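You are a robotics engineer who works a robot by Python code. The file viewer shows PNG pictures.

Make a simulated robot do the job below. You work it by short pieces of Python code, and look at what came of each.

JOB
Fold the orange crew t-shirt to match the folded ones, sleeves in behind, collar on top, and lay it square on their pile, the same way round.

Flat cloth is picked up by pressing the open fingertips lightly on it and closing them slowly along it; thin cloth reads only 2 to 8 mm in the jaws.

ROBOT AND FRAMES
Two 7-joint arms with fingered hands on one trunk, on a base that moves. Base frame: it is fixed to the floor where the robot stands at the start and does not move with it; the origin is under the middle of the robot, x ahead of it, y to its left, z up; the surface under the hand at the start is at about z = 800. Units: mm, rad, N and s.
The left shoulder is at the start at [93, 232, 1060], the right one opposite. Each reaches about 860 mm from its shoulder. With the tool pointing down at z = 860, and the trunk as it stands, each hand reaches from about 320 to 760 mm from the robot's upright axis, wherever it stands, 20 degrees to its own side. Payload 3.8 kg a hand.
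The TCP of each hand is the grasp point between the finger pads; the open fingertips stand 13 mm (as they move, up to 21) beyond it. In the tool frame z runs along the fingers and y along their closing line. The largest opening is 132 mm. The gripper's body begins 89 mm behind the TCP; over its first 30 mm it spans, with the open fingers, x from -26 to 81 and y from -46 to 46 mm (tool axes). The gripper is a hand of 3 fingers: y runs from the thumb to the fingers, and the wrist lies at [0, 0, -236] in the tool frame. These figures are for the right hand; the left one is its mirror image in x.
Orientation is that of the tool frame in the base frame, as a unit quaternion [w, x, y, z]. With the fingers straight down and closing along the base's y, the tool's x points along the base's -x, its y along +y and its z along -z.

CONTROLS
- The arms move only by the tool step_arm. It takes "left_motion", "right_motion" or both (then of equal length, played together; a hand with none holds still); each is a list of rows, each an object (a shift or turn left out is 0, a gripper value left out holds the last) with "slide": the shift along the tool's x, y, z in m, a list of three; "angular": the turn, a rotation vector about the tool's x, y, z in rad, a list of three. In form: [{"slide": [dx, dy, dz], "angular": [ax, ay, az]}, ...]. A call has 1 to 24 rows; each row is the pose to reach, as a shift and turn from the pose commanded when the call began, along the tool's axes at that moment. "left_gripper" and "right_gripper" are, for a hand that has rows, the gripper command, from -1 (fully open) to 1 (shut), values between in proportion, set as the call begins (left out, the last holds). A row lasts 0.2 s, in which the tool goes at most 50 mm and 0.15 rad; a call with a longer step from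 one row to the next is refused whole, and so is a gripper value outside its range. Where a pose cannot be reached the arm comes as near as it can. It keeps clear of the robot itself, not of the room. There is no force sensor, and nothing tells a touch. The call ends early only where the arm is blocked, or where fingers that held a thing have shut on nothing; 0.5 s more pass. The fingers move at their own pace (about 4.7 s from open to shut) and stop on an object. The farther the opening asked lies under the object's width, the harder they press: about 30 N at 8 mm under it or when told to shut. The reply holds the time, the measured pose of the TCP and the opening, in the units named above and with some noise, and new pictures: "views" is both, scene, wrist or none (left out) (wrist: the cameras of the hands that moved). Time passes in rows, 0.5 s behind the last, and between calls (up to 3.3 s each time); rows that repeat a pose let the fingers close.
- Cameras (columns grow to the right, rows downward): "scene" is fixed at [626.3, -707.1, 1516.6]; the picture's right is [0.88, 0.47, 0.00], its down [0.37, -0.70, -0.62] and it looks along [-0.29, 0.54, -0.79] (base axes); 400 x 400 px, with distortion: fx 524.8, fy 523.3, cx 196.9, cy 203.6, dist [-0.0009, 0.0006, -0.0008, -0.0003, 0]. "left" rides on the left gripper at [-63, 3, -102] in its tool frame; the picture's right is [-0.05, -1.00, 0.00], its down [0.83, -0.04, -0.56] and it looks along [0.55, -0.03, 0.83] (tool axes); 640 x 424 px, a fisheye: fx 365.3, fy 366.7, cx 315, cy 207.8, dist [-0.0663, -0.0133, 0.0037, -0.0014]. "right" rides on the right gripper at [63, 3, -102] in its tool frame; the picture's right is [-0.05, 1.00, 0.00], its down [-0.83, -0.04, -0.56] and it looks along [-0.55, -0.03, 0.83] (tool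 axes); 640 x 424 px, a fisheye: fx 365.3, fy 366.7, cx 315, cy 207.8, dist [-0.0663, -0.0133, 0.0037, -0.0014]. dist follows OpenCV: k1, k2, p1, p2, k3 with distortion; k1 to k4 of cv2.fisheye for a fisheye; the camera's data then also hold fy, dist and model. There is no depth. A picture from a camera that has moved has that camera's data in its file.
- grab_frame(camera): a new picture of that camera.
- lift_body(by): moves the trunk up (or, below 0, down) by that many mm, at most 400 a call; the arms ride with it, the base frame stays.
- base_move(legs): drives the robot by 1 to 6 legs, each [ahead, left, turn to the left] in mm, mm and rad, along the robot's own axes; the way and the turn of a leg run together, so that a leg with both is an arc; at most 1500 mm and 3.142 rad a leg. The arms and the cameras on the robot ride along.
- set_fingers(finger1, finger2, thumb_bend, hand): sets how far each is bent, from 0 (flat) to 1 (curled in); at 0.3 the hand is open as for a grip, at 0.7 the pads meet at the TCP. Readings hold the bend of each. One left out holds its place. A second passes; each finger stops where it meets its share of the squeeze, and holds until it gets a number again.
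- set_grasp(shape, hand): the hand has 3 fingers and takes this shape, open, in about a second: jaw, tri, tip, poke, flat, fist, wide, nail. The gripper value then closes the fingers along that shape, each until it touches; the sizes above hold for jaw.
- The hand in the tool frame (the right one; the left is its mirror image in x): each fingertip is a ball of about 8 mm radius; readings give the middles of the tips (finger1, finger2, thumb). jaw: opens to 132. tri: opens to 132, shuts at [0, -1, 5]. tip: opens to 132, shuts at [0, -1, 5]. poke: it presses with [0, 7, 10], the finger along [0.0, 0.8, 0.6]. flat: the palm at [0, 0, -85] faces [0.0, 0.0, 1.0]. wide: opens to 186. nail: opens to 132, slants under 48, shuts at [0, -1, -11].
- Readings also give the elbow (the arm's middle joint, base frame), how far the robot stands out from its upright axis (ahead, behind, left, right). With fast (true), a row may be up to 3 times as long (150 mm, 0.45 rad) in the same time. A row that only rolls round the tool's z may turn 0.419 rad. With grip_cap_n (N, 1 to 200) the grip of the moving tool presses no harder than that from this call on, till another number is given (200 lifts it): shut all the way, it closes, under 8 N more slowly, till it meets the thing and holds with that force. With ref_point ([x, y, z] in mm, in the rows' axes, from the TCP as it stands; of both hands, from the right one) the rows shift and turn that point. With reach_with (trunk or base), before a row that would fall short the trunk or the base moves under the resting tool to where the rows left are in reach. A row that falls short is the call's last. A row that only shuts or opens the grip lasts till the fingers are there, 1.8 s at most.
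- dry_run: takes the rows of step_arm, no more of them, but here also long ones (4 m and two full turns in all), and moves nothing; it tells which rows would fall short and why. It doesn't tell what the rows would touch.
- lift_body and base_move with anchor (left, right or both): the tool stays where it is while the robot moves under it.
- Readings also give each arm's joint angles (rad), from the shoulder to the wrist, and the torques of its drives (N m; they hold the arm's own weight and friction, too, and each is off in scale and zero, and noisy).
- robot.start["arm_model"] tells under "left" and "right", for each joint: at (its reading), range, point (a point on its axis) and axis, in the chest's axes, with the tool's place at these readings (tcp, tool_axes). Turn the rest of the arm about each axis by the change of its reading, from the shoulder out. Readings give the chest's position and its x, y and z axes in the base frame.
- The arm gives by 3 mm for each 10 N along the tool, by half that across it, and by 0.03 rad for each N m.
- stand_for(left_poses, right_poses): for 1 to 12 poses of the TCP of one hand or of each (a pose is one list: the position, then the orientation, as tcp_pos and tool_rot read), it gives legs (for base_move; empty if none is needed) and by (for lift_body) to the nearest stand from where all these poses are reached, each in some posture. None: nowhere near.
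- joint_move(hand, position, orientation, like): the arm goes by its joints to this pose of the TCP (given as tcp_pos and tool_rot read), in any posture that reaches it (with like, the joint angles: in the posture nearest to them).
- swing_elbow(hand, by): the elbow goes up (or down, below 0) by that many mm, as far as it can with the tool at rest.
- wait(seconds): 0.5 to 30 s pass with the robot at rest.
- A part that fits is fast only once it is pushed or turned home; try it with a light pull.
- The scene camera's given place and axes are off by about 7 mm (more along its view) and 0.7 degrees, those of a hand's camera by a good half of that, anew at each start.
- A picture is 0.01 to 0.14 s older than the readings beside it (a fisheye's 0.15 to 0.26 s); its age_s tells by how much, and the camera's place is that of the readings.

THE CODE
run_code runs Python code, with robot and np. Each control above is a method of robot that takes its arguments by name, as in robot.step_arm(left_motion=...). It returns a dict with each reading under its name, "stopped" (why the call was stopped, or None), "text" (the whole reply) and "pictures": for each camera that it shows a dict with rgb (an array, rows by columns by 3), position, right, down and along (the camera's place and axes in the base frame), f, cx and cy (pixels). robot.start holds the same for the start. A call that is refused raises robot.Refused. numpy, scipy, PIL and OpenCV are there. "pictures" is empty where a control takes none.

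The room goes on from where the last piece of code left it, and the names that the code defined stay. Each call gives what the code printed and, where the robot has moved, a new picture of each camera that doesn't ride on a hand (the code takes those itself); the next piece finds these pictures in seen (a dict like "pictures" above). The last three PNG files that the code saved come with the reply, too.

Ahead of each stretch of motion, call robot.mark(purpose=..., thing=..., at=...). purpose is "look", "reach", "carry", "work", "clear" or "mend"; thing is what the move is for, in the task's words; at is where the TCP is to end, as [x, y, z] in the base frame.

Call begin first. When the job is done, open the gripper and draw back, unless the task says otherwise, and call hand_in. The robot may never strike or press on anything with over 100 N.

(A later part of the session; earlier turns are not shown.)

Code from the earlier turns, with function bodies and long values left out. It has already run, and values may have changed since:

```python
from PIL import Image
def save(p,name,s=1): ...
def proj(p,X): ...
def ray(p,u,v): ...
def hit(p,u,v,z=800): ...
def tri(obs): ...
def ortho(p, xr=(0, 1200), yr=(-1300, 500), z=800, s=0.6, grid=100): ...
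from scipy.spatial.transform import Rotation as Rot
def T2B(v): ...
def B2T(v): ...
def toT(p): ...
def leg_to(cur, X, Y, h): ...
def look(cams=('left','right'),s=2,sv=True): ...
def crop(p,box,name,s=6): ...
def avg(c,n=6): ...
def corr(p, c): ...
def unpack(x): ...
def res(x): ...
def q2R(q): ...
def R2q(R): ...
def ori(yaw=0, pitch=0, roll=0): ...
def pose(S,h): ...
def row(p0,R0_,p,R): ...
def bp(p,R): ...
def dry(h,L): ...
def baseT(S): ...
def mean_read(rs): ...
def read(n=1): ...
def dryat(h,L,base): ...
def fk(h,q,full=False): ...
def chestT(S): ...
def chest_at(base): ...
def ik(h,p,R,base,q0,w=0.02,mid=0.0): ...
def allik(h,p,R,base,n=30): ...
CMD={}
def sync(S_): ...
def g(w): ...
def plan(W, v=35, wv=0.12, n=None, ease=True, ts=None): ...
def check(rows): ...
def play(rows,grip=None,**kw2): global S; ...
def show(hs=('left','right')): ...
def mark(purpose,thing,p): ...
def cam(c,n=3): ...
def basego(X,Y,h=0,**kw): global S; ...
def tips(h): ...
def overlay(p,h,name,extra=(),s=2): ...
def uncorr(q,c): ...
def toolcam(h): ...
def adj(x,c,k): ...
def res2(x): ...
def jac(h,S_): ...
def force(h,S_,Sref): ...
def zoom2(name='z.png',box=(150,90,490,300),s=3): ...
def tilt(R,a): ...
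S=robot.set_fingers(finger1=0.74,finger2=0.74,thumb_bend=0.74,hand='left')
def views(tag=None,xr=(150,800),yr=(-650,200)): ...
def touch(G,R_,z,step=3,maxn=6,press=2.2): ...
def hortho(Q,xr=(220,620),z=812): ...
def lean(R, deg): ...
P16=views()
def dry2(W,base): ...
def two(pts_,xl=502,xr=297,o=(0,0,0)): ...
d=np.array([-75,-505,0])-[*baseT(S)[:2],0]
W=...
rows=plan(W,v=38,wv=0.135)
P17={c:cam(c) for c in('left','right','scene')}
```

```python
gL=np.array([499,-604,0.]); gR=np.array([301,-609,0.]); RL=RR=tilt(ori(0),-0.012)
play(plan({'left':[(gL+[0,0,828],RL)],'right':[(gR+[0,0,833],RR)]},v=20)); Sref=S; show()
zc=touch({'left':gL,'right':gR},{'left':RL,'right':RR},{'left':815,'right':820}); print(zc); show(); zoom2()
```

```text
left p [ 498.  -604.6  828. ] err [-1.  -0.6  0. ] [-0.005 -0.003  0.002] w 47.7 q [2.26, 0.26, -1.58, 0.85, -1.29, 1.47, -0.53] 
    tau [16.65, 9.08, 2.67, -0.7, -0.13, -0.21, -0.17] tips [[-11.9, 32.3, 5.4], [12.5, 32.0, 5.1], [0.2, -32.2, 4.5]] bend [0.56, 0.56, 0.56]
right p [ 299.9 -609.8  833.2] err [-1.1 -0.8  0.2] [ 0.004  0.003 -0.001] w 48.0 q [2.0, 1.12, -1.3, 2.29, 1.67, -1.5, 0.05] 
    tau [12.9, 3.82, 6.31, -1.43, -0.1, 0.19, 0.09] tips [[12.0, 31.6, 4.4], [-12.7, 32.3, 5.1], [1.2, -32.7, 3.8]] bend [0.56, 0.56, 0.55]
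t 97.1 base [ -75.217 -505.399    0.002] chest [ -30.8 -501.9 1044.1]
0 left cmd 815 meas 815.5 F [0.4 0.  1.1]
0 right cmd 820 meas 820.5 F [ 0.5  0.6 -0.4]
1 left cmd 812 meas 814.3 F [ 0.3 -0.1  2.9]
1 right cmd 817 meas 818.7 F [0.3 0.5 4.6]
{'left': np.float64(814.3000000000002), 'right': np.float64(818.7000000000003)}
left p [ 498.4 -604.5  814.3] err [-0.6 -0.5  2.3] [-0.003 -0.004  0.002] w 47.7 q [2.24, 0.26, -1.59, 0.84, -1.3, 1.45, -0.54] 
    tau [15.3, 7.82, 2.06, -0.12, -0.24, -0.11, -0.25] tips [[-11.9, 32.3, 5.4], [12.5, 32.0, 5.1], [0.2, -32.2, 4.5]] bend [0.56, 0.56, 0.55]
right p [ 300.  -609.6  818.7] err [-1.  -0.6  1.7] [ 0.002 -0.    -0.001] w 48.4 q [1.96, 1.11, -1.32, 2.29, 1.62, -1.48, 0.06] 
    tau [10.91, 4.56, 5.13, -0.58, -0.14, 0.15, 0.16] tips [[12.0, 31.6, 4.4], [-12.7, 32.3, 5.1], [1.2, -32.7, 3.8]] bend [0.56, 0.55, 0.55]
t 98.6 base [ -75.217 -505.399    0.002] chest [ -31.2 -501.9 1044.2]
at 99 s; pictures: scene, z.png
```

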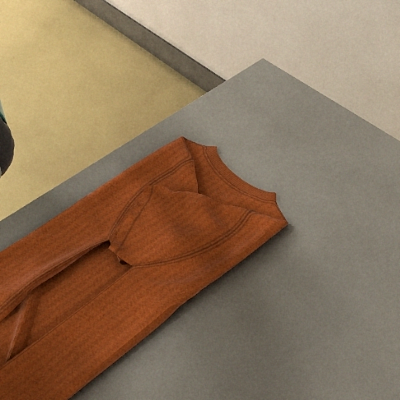

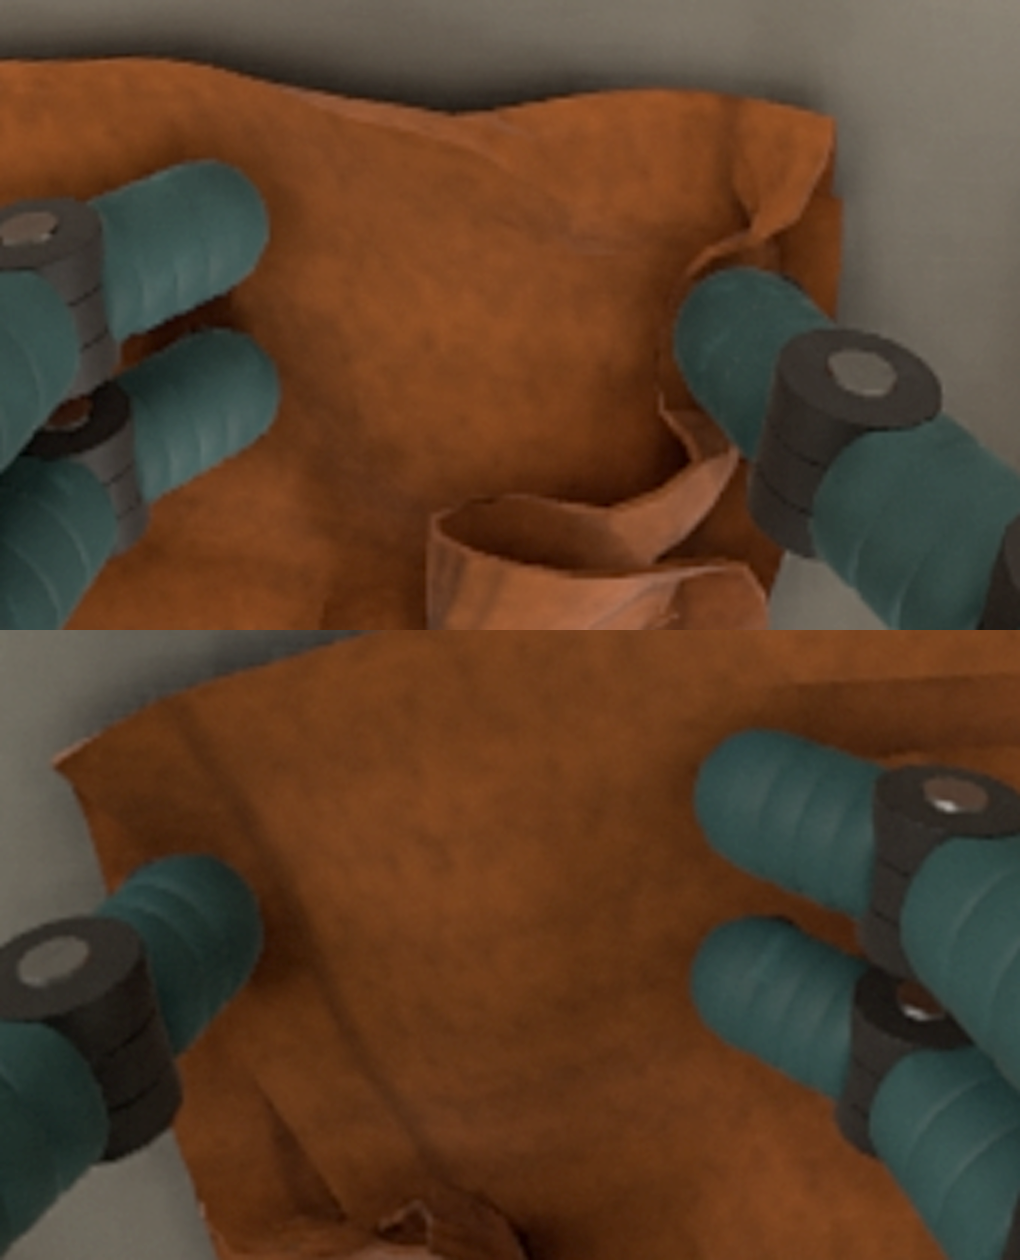

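```python
mark('work','pinch the hem of the orange t-shirt',gL+[0,0,814])
play({'left':[(gL+[0,0,811.6],RL)]*12,'right':[(gR+[0,0,816.1],RR)]*12},{'left':1,'right':1}); show(); P18=views()
```

```text
left p [ 498.5 -604.1  814.2] err [-0.5 -0.1  2.6] [-0.003 -0.006  0.002] w 3.4 q [2.24, 0.26, -1.59, 0.85, -1.3, 1.45, -0.54] 
    tau [14.41, 7.07, 1.91, 0.08, -0.11, -0.15, -0.23] tips [[-12.1, 3.9, 5.6], [12.2, 4.9, 4.7], [0.1, -13.3, 3.1]] bend [0.72, 0.71, 0.66]
right p [ 300.6 -609.6  818.2] err [-0.4 -0.6  2.1] [ 0.002 -0.    -0.001] w 0.0 q [1.96, 1.11, -1.32, 2.29, 1.62, -1.48, 0.05] 
    tau [11.47, 3.98, 4.63, -1.01, -0.03, 0.02, 0.11] tips [[11.7, 7.2, 6.1], [-11.4, 8.8, 3.5], [-0.7, -5.4, 3.6]] bend [0.7, 0.7, 0.7]
t 103.9 base [ -75.217 -505.399    0.002] chest [ -31.2 -501.9 1044.1]
at 104 s; pictures: scene, hands.png, o.png
```

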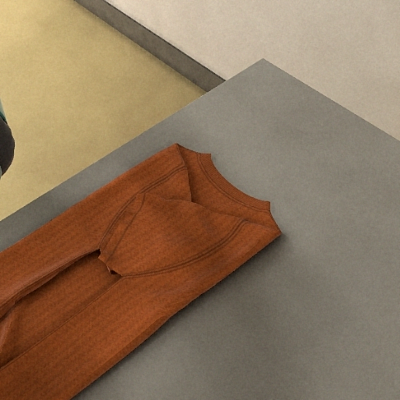

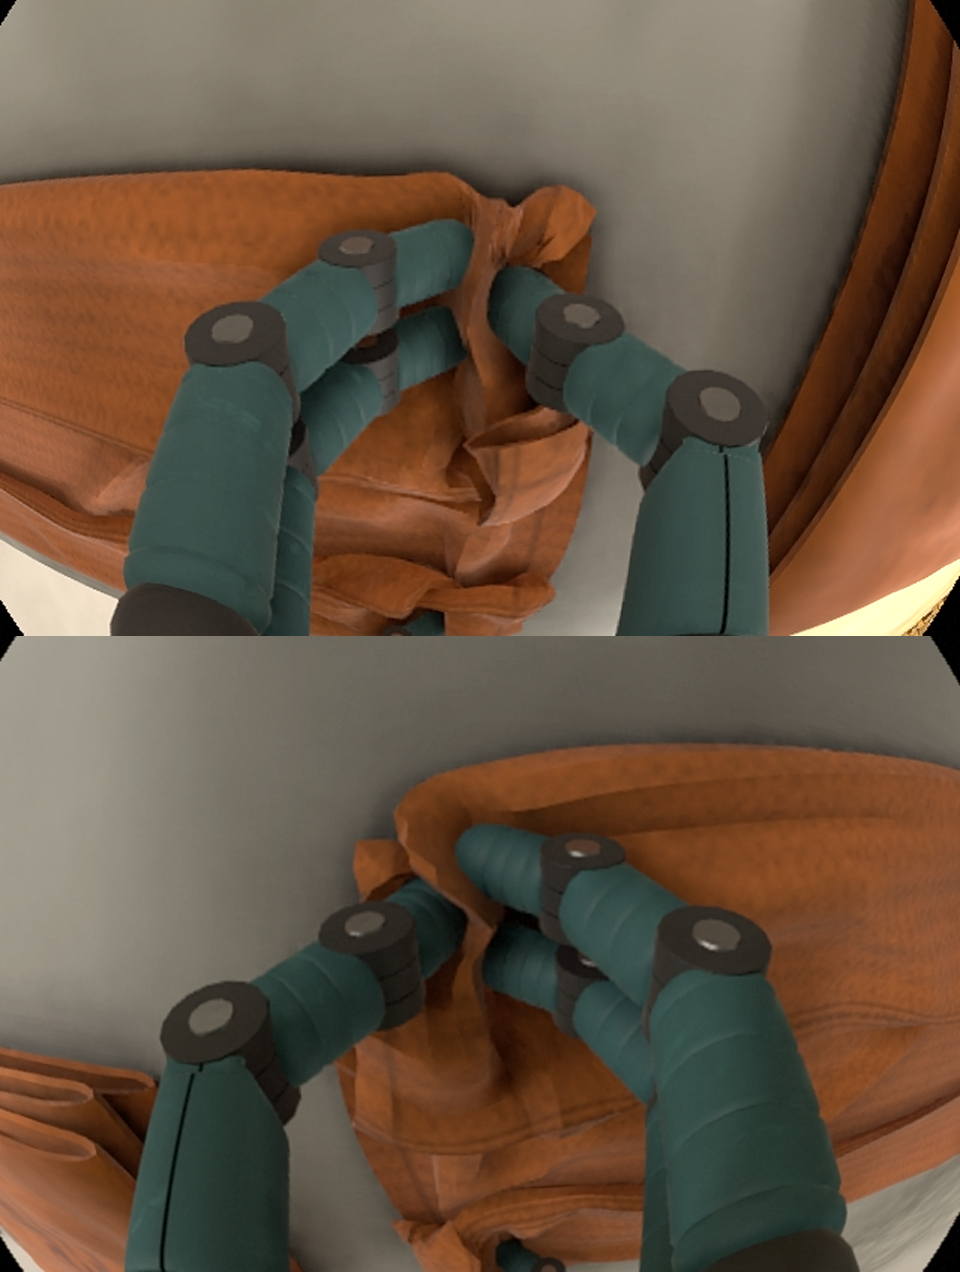

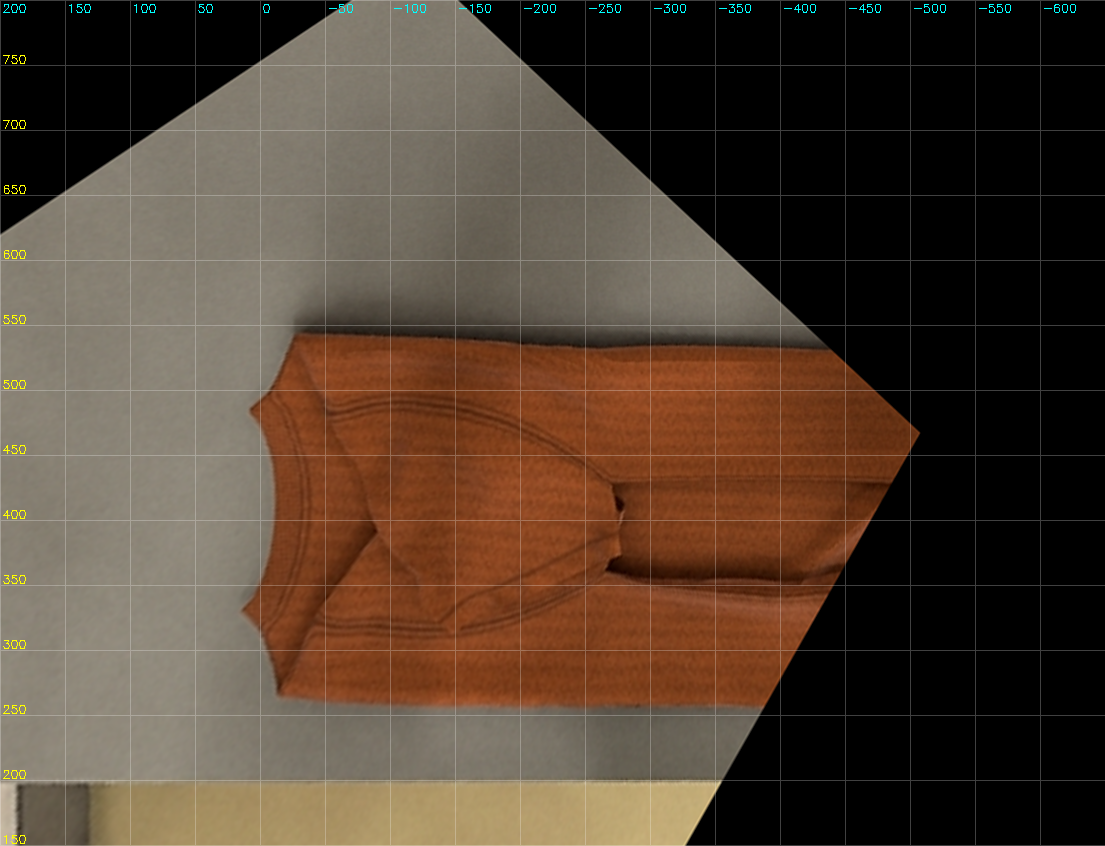

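```python
def pair(L,xl=499,xr=301,dy=-5,dz=4):
    return {'left':[((xl+dx,y,z),ori(0,0,r)) for dx,y,z,r in L],'right':[((xr+dx,y+dy,z+dz),ori(0,0,r)) for dx,y,z,r in L]}
rows=plan(pair([(0,-596,838,0),(0,-555,890,0)]),v=18); print(check(rows))
mark('work','fold the hem of the orange t-shirt up to the collar',(499,-555,890))
play(rows); show(); P19=views()
```

```text
['every row is in reach']
left p [ 498.2 -556.   890.5] err [-0.8 -1.   0.5] [-0.003 -0.004  0.003] w 3.1 q [2.32, 0.47, -1.54, 1.05, -1.26, 1.53, -0.51] 
    tau [15.99, 8.82, 3.28, -0.51, -0.17, -0.18, -0.12] tips [[-12.1, 3.9, 5.6], [12.2, 4.9, 4.7], [0.1, -13.3, 3.1]] bend [0.72, 0.72, 0.67]
right p [ 299.8 -561.   894.4] err [-1.2 -1.   0.4] [ 0.     0.    -0.001] w 0.0 q [2.15, 0.97, -1.24, 2.17, 1.82, -1.58, 0.12] 
    tau [13.92, 4.26, 6.72, -2.2, -0.09, 0.15, 0.1] tips [[11.7, 7.2, 6.1], [-12.0, 8.4, 2.5], [-0.7, -5.4, 3.6]] bend [0.7, 0.7, 0.7]
t 105.8 base [ -75.217 -505.399    0.002] chest [ -30.8 -502.1 1044.4]
at 106 s; pictures: scene, hands.png, o.png
```

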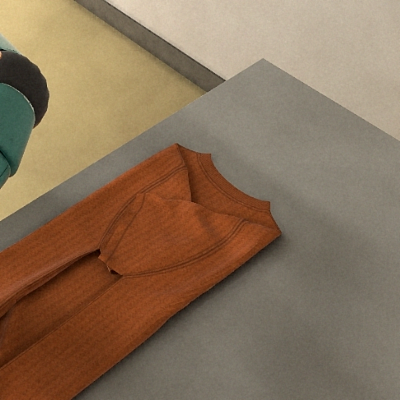

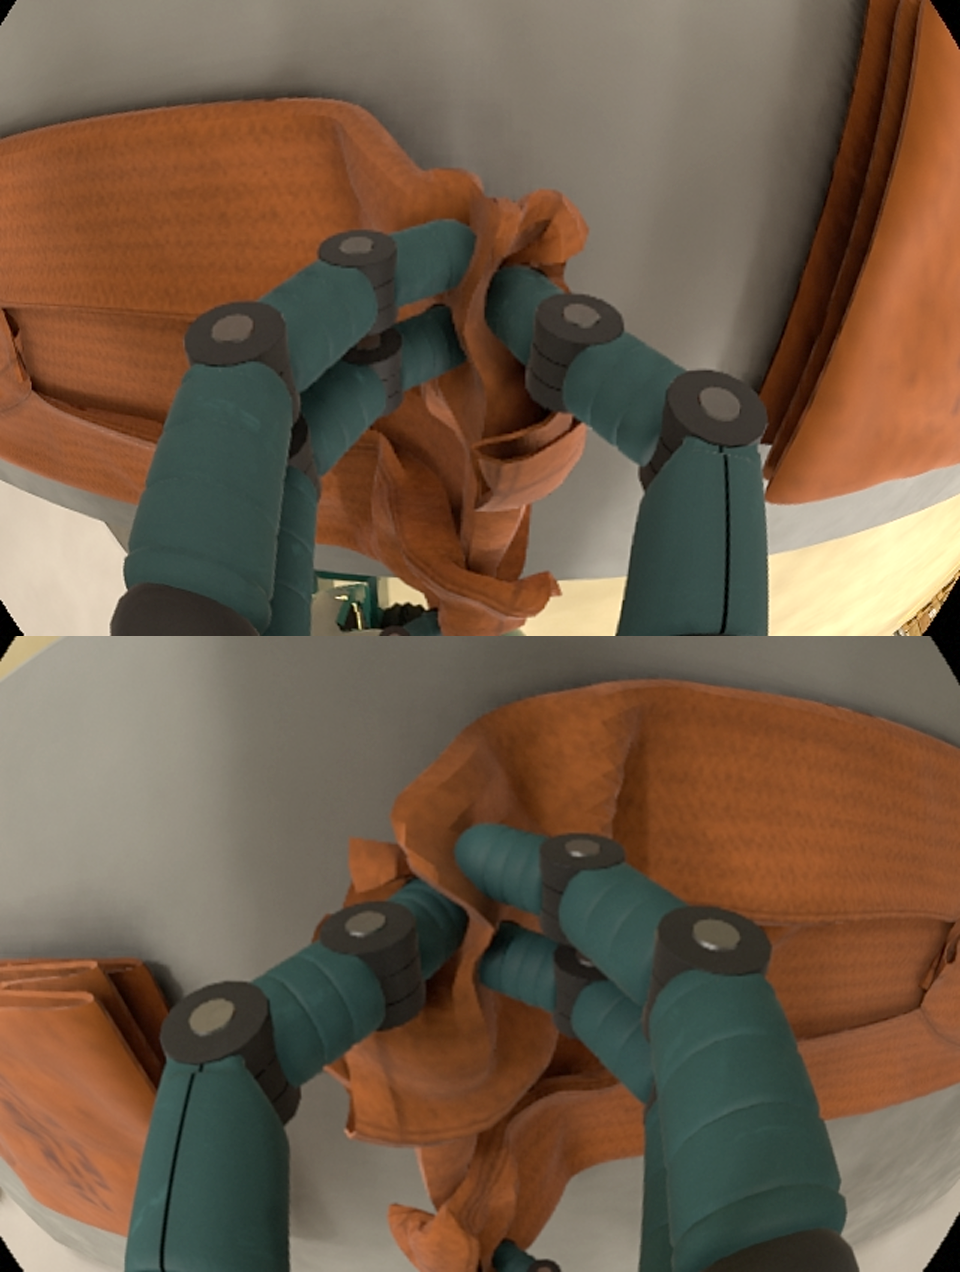

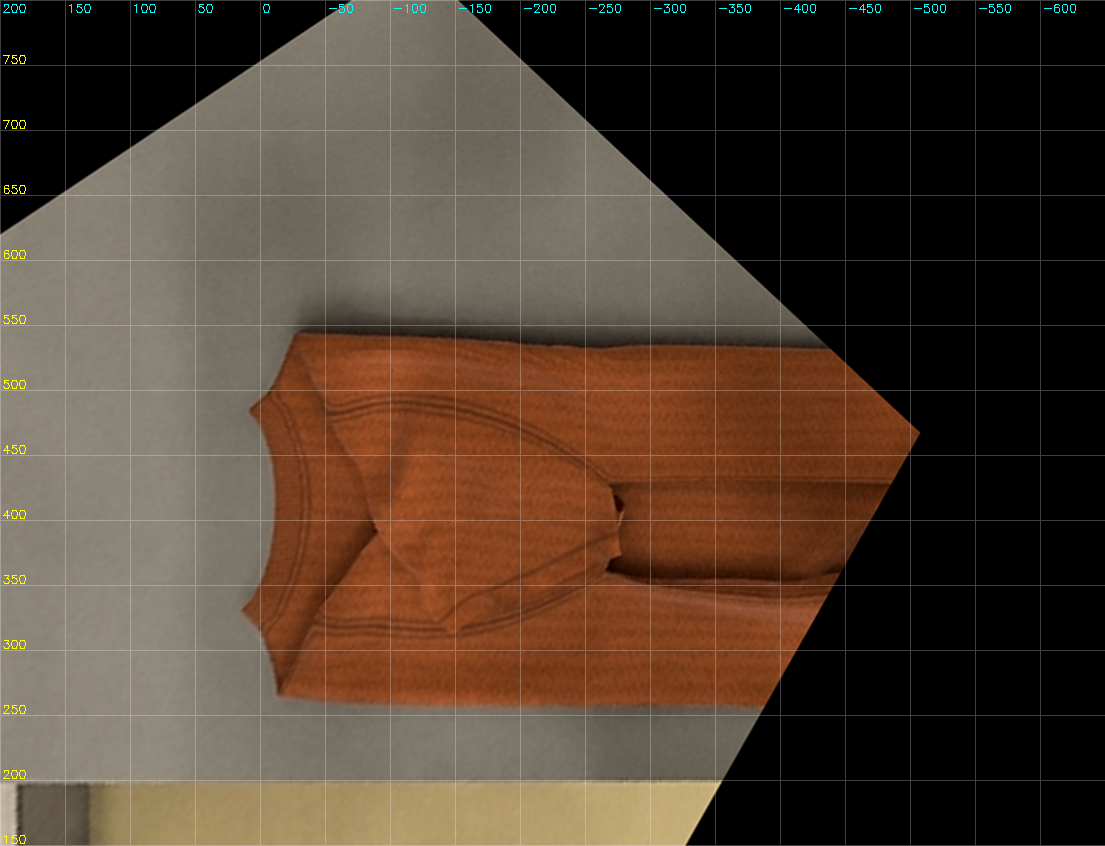

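```python
rows=plan(pair([(1,-495,962,0),(2,-425,1030,0)]),v=28); print(check(rows))
mark('work','fold the hem of the orange t-shirt up to the collar',(502,-125,885))
if play(rows):
    basego(-75,-340); show()
    rows=plan(pair([(3,-190,955,4),(3,-125,885,8)]),v=26); c_=check(rows); print(c_)
    if 'every row' in c_[0]: play(rows)
show(); P20=views(); save(P20['scene'],'scene.png',2.5)
```

```text
['every row is in reach']
stopped None
left p [ 501.1 -258.7 1030.2] err [0. 0. 0.] [0. 0. 0.] w 3.1 q [2.48, 0.81, -1.49, 1.16, -1.16, 1.76, -0.66] 
    tau [15.43, 5.86, 3.81, -0.7, -0.19, -0.12, -0.27] tips [[-12.1, 3.9, 5.6], [12.3, 2.7, 5.0], [0.1, -13.3, 3.1]] bend [0.72, 0.72, 0.67]
right p [ 303.1 -263.3 1033.5] err [0. 0. 0.] [0. 0. 0.] w 0.0 q [2.49, 0.59, -1.17, 1.63, 2.03, -1.76, 0.1] 
    tau [14.89, 5.6, 6.85, -3.78, -0.07, 0.04, 0.13] tips [[11.7, 7.2, 6.1], [-12.0, 8.4, 2.5], [-0.7, -5.4, 3.6]] bend [0.7, 0.7, 0.7]
t 110.0 base [ -72.656 -339.416    0.004] chest [ -30.  -334.5 1043.9]
['every row is in reach']
left p [ 501.7 -125.9  885.1] err [-0.3 -0.9  0.1] [ 0.     0.003 -0.   ] w 3.1 q [2.24, 1.09, -1.6, 1.5, -1.37, 1.58, -0.7] 
    tau [14.21, 6.72, 4.04, -0.61, -0.32, 0.03, -0.26] tips [[-12.1, 3.9, 5.6], [11.7, 4.1, 5.0], [0.1, -13.3, 3.1]] bend [0.72, 0.72, 0.67]
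right p [ 304.  -132.2  889.5] err [ 0.  -2.2  0.5] [-0.001 -0.002 -0.003] w 0.0 q [2.31, 0.26, -1.32, 1.47, 1.74, -1.43, 0.14] 
    tau [16.2, 6.51, 7.4, -2.11, -0.09, 0.31, 0.14] tips [[11.7, 7.2, 6.1], [-12.0, 8.4, 2.5], [-0.7, -5.4, 3.6]] bend [0.7, 0.7, 0.7]
t 113.2 base [ -78.093 -339.626    0.   ] chest [ -30.4 -336.9 1044.9]
at 113 s; pictures: scene, hands.png, o.png, scene.png
```

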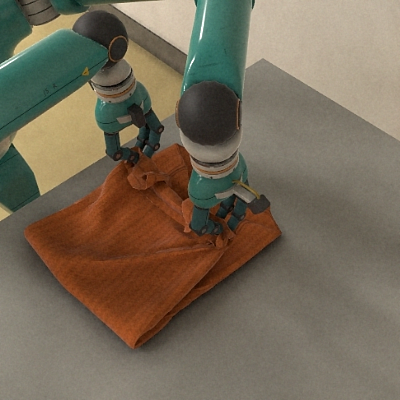

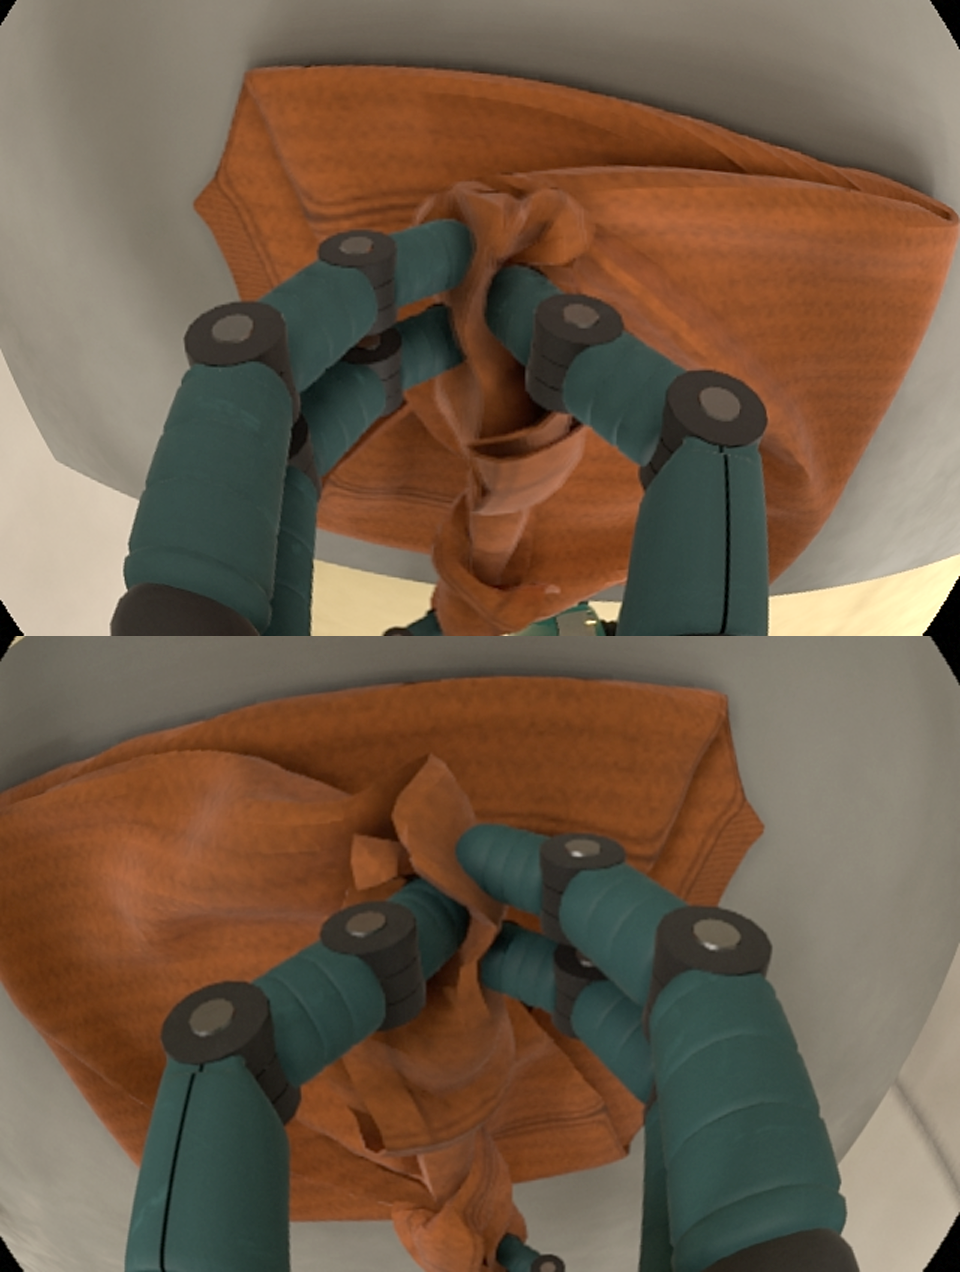

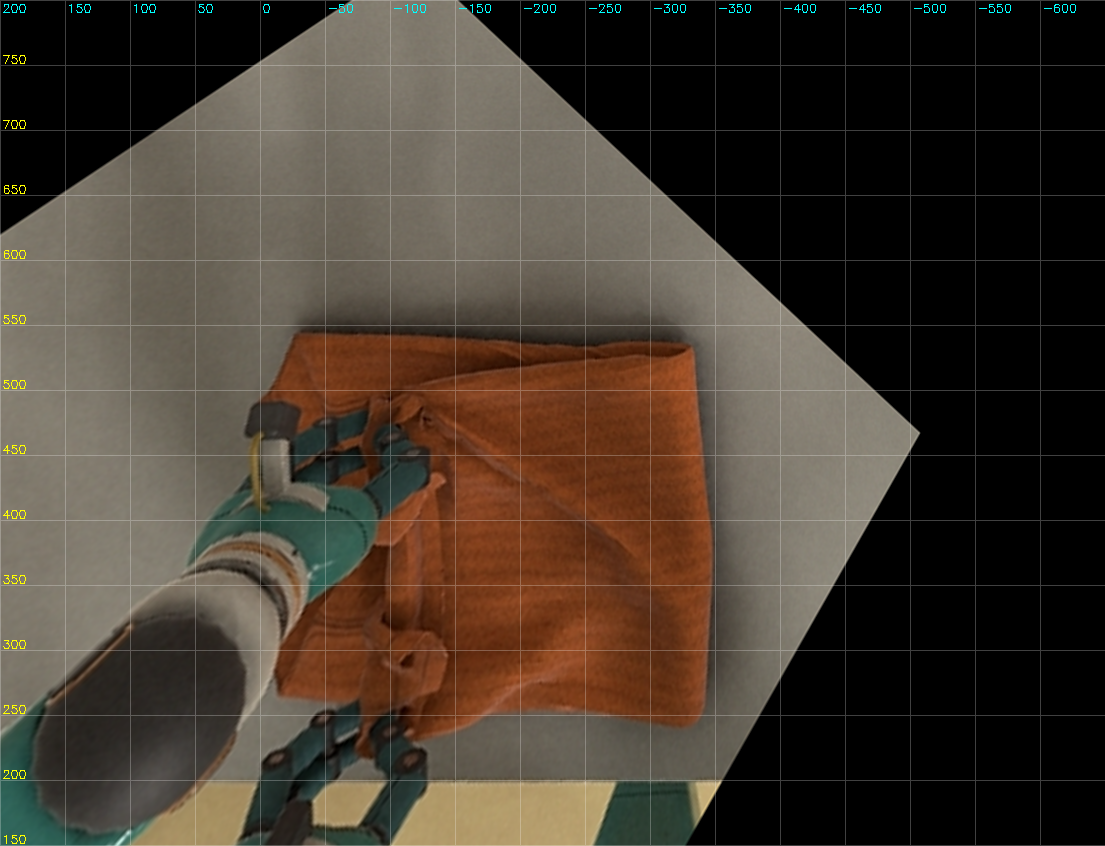

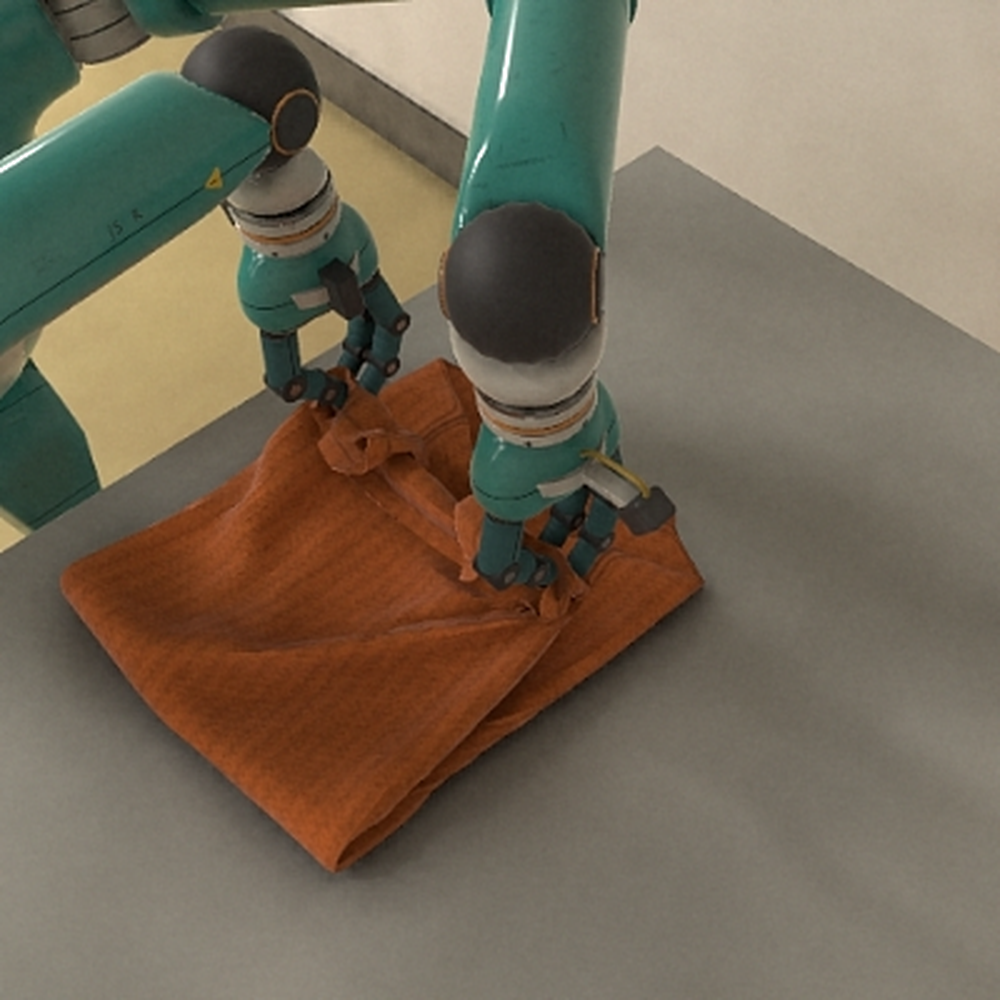

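```python
mark('work','lay the hem of the orange t-shirt on its shoulders',(503,-102,836))
play(plan(pair([(3,-111,860,8),(4,-102,836,8)]),v=14))
mark('clear','let go of the hem of the orange t-shirt',(503,-81,835))
rows=plan(pair([(4,-81,835,8)]),n=9,ease=False)
play(rows,{'left':g(44),'right':g(44)}); show(); P21=views(); save(P21['scene'],'scene.png',2.5)
```

```text
left p [503.4 -82.6 835.2] err [ 0.4 -1.6  0.2] [ 0.     0.005 -0.   ] w 45.0 q [2.16, 1.16, -1.65, 1.53, -1.42, 1.48, -0.76] 
    tau [14.12, 6.93, 3.55, -0.66, -0.31, 0.14, -0.2] tips [[-12.0, 30.1, 4.8], [12.4, 30.0, 5.1], [0.1, -30.8, 3.9]] bend [0.56, 0.57, 0.56]
right p [305.3 -88.3 840.1] err [ 0.3 -2.3  1.1] [-0.001 -0.002 -0.003] w 44.3 q [2.28, 0.1, -1.38, 1.28, 1.7, -1.37, 0.09] 
    tau [15.87, 6.02, 7.23, -1.68, -0.13, 0.35, 0.11] tips [[12.2, 29.5, 5.6], [-11.5, 29.5, 4.9], [-0.5, -31.3, 3.6]] bend [0.57, 0.57, 0.57]
t 117.2 base [ -78.093 -339.626    0.   ] chest [ -30.4 -336.9 1044.6]
at 117 s; pictures: scene, hands.png, o.png, scene.png
```

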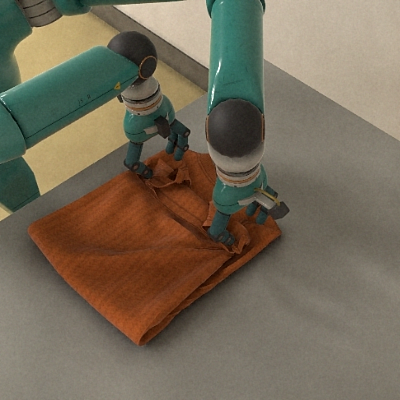

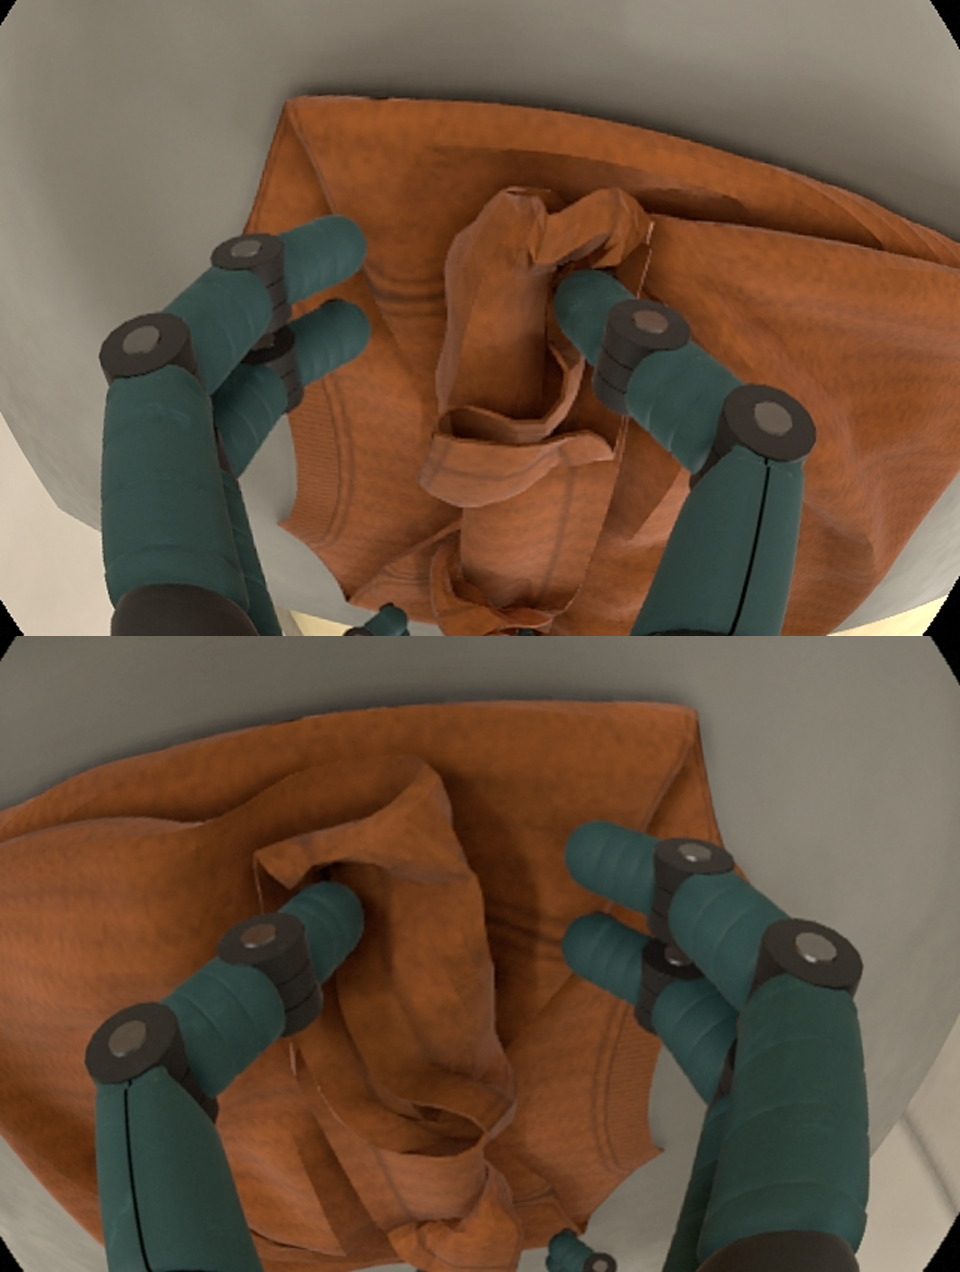

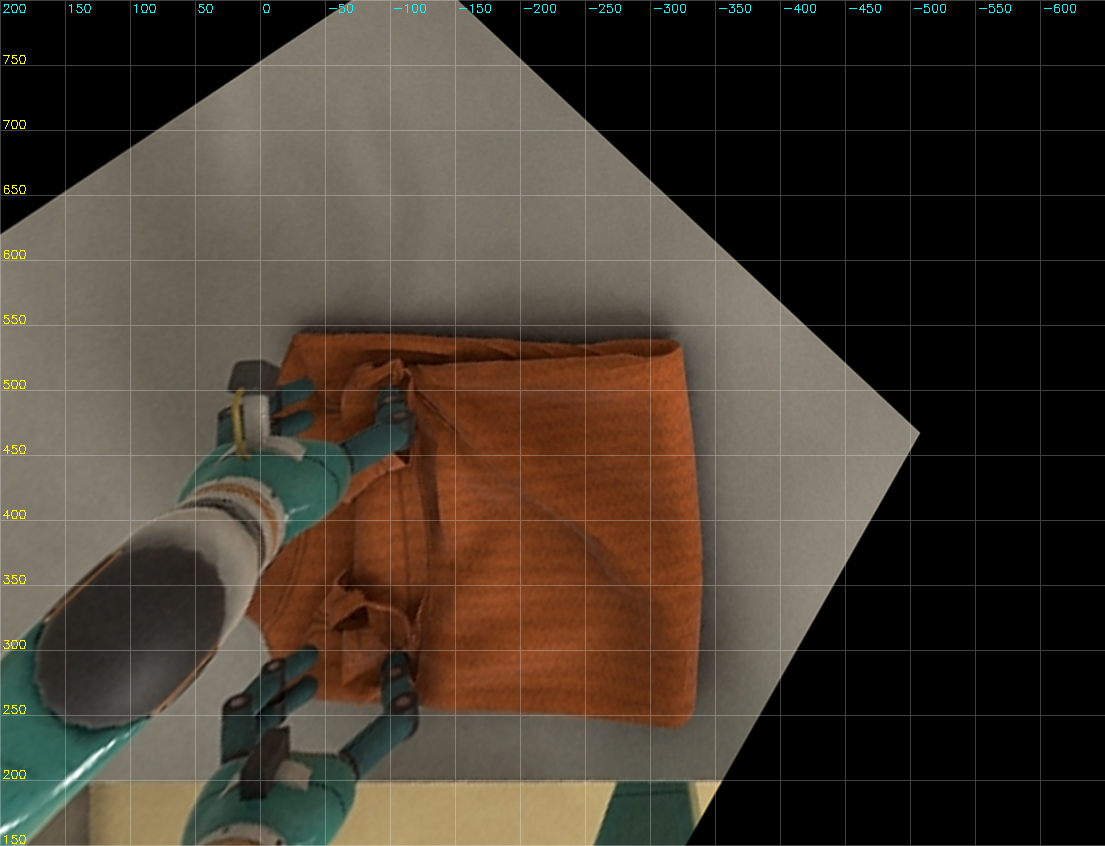

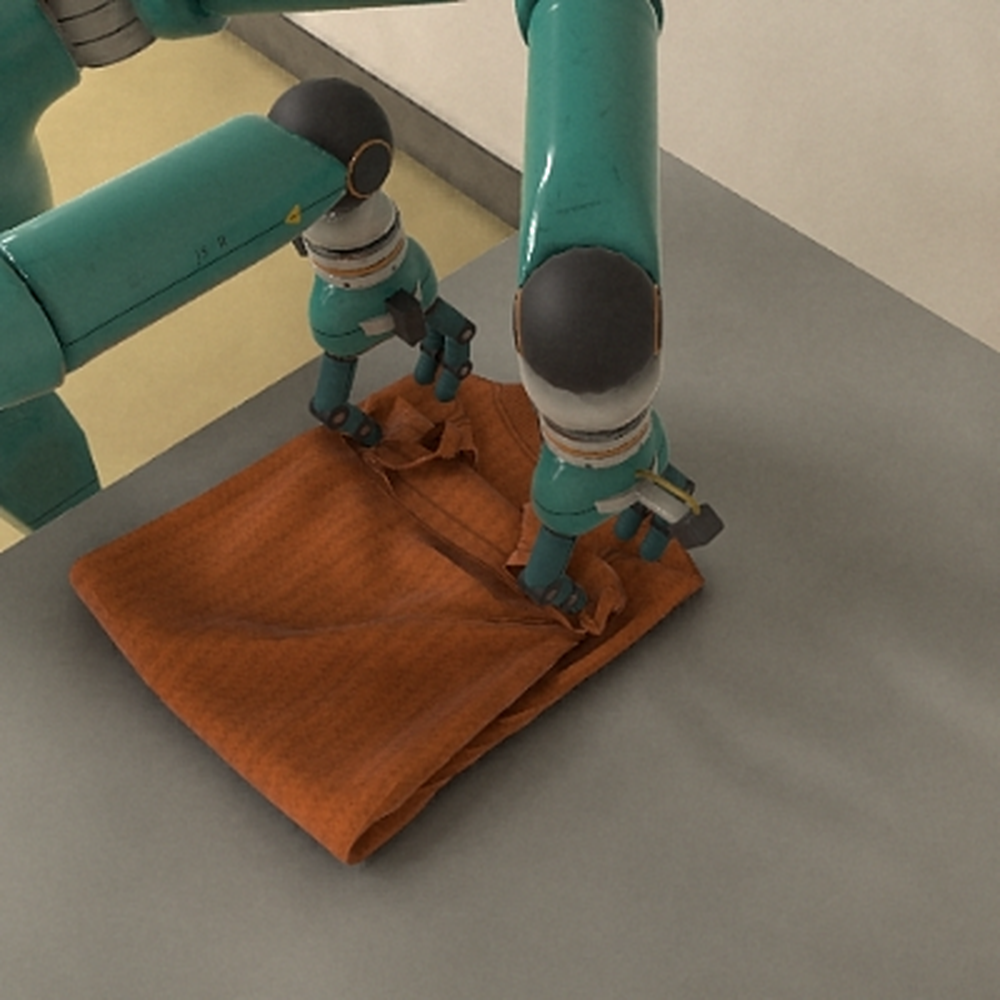

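```python
rows=plan(pair([(4,-55,835,10),(4,-20,837,13),(4,8,846,16)]),v=12); print(check(rows))
mark('work','brush the hem of the orange t-shirt flat',(503,8,846))
play(rows); show(); P22=views(); save(P22['scene'],'scene.png',2.5)
```

```text
['every row is in reach']
left p [503.5   6.7 846.1] err [ 0.5 -1.3  0.1] [ 0.002 -0.004  0.001] w 45.3 q [2.16, 1.27, -1.69, 1.53, -1.53, 1.54, -0.87] 
    tau [13.63, 6.16, 4.2, -0.64, -0.33, 0.21, -0.2] tips [[-12.0, 30.1, 4.8], [12.4, 30.0, 5.1], [0.1, -30.8, 3.9]] bend [0.56, 0.57, 0.56]
right p [304.6   1.3 851.1] err [-0.4 -1.7  1.1] [-0.002 -0.001 -0.002] w 44.3 q [2.3, -0.13, -1.3, 0.92, 1.66, -1.29, -0.04] 
    tau [15.32, 6.45, 6.14, -1.59, -0.1, 0.47, 0.07] tips [[12.2, 29.5, 5.6], [-11.5, 29.5, 4.9], [-0.5, -31.3, 3.6]] bend [0.57, 0.57, 0.57]
t 119.7 base [ -78.093 -339.626    0.   ] chest [ -30.3 -336.9 1044.5]
at 120 s; pictures: scene, hands.png, o.png, scene.png
```

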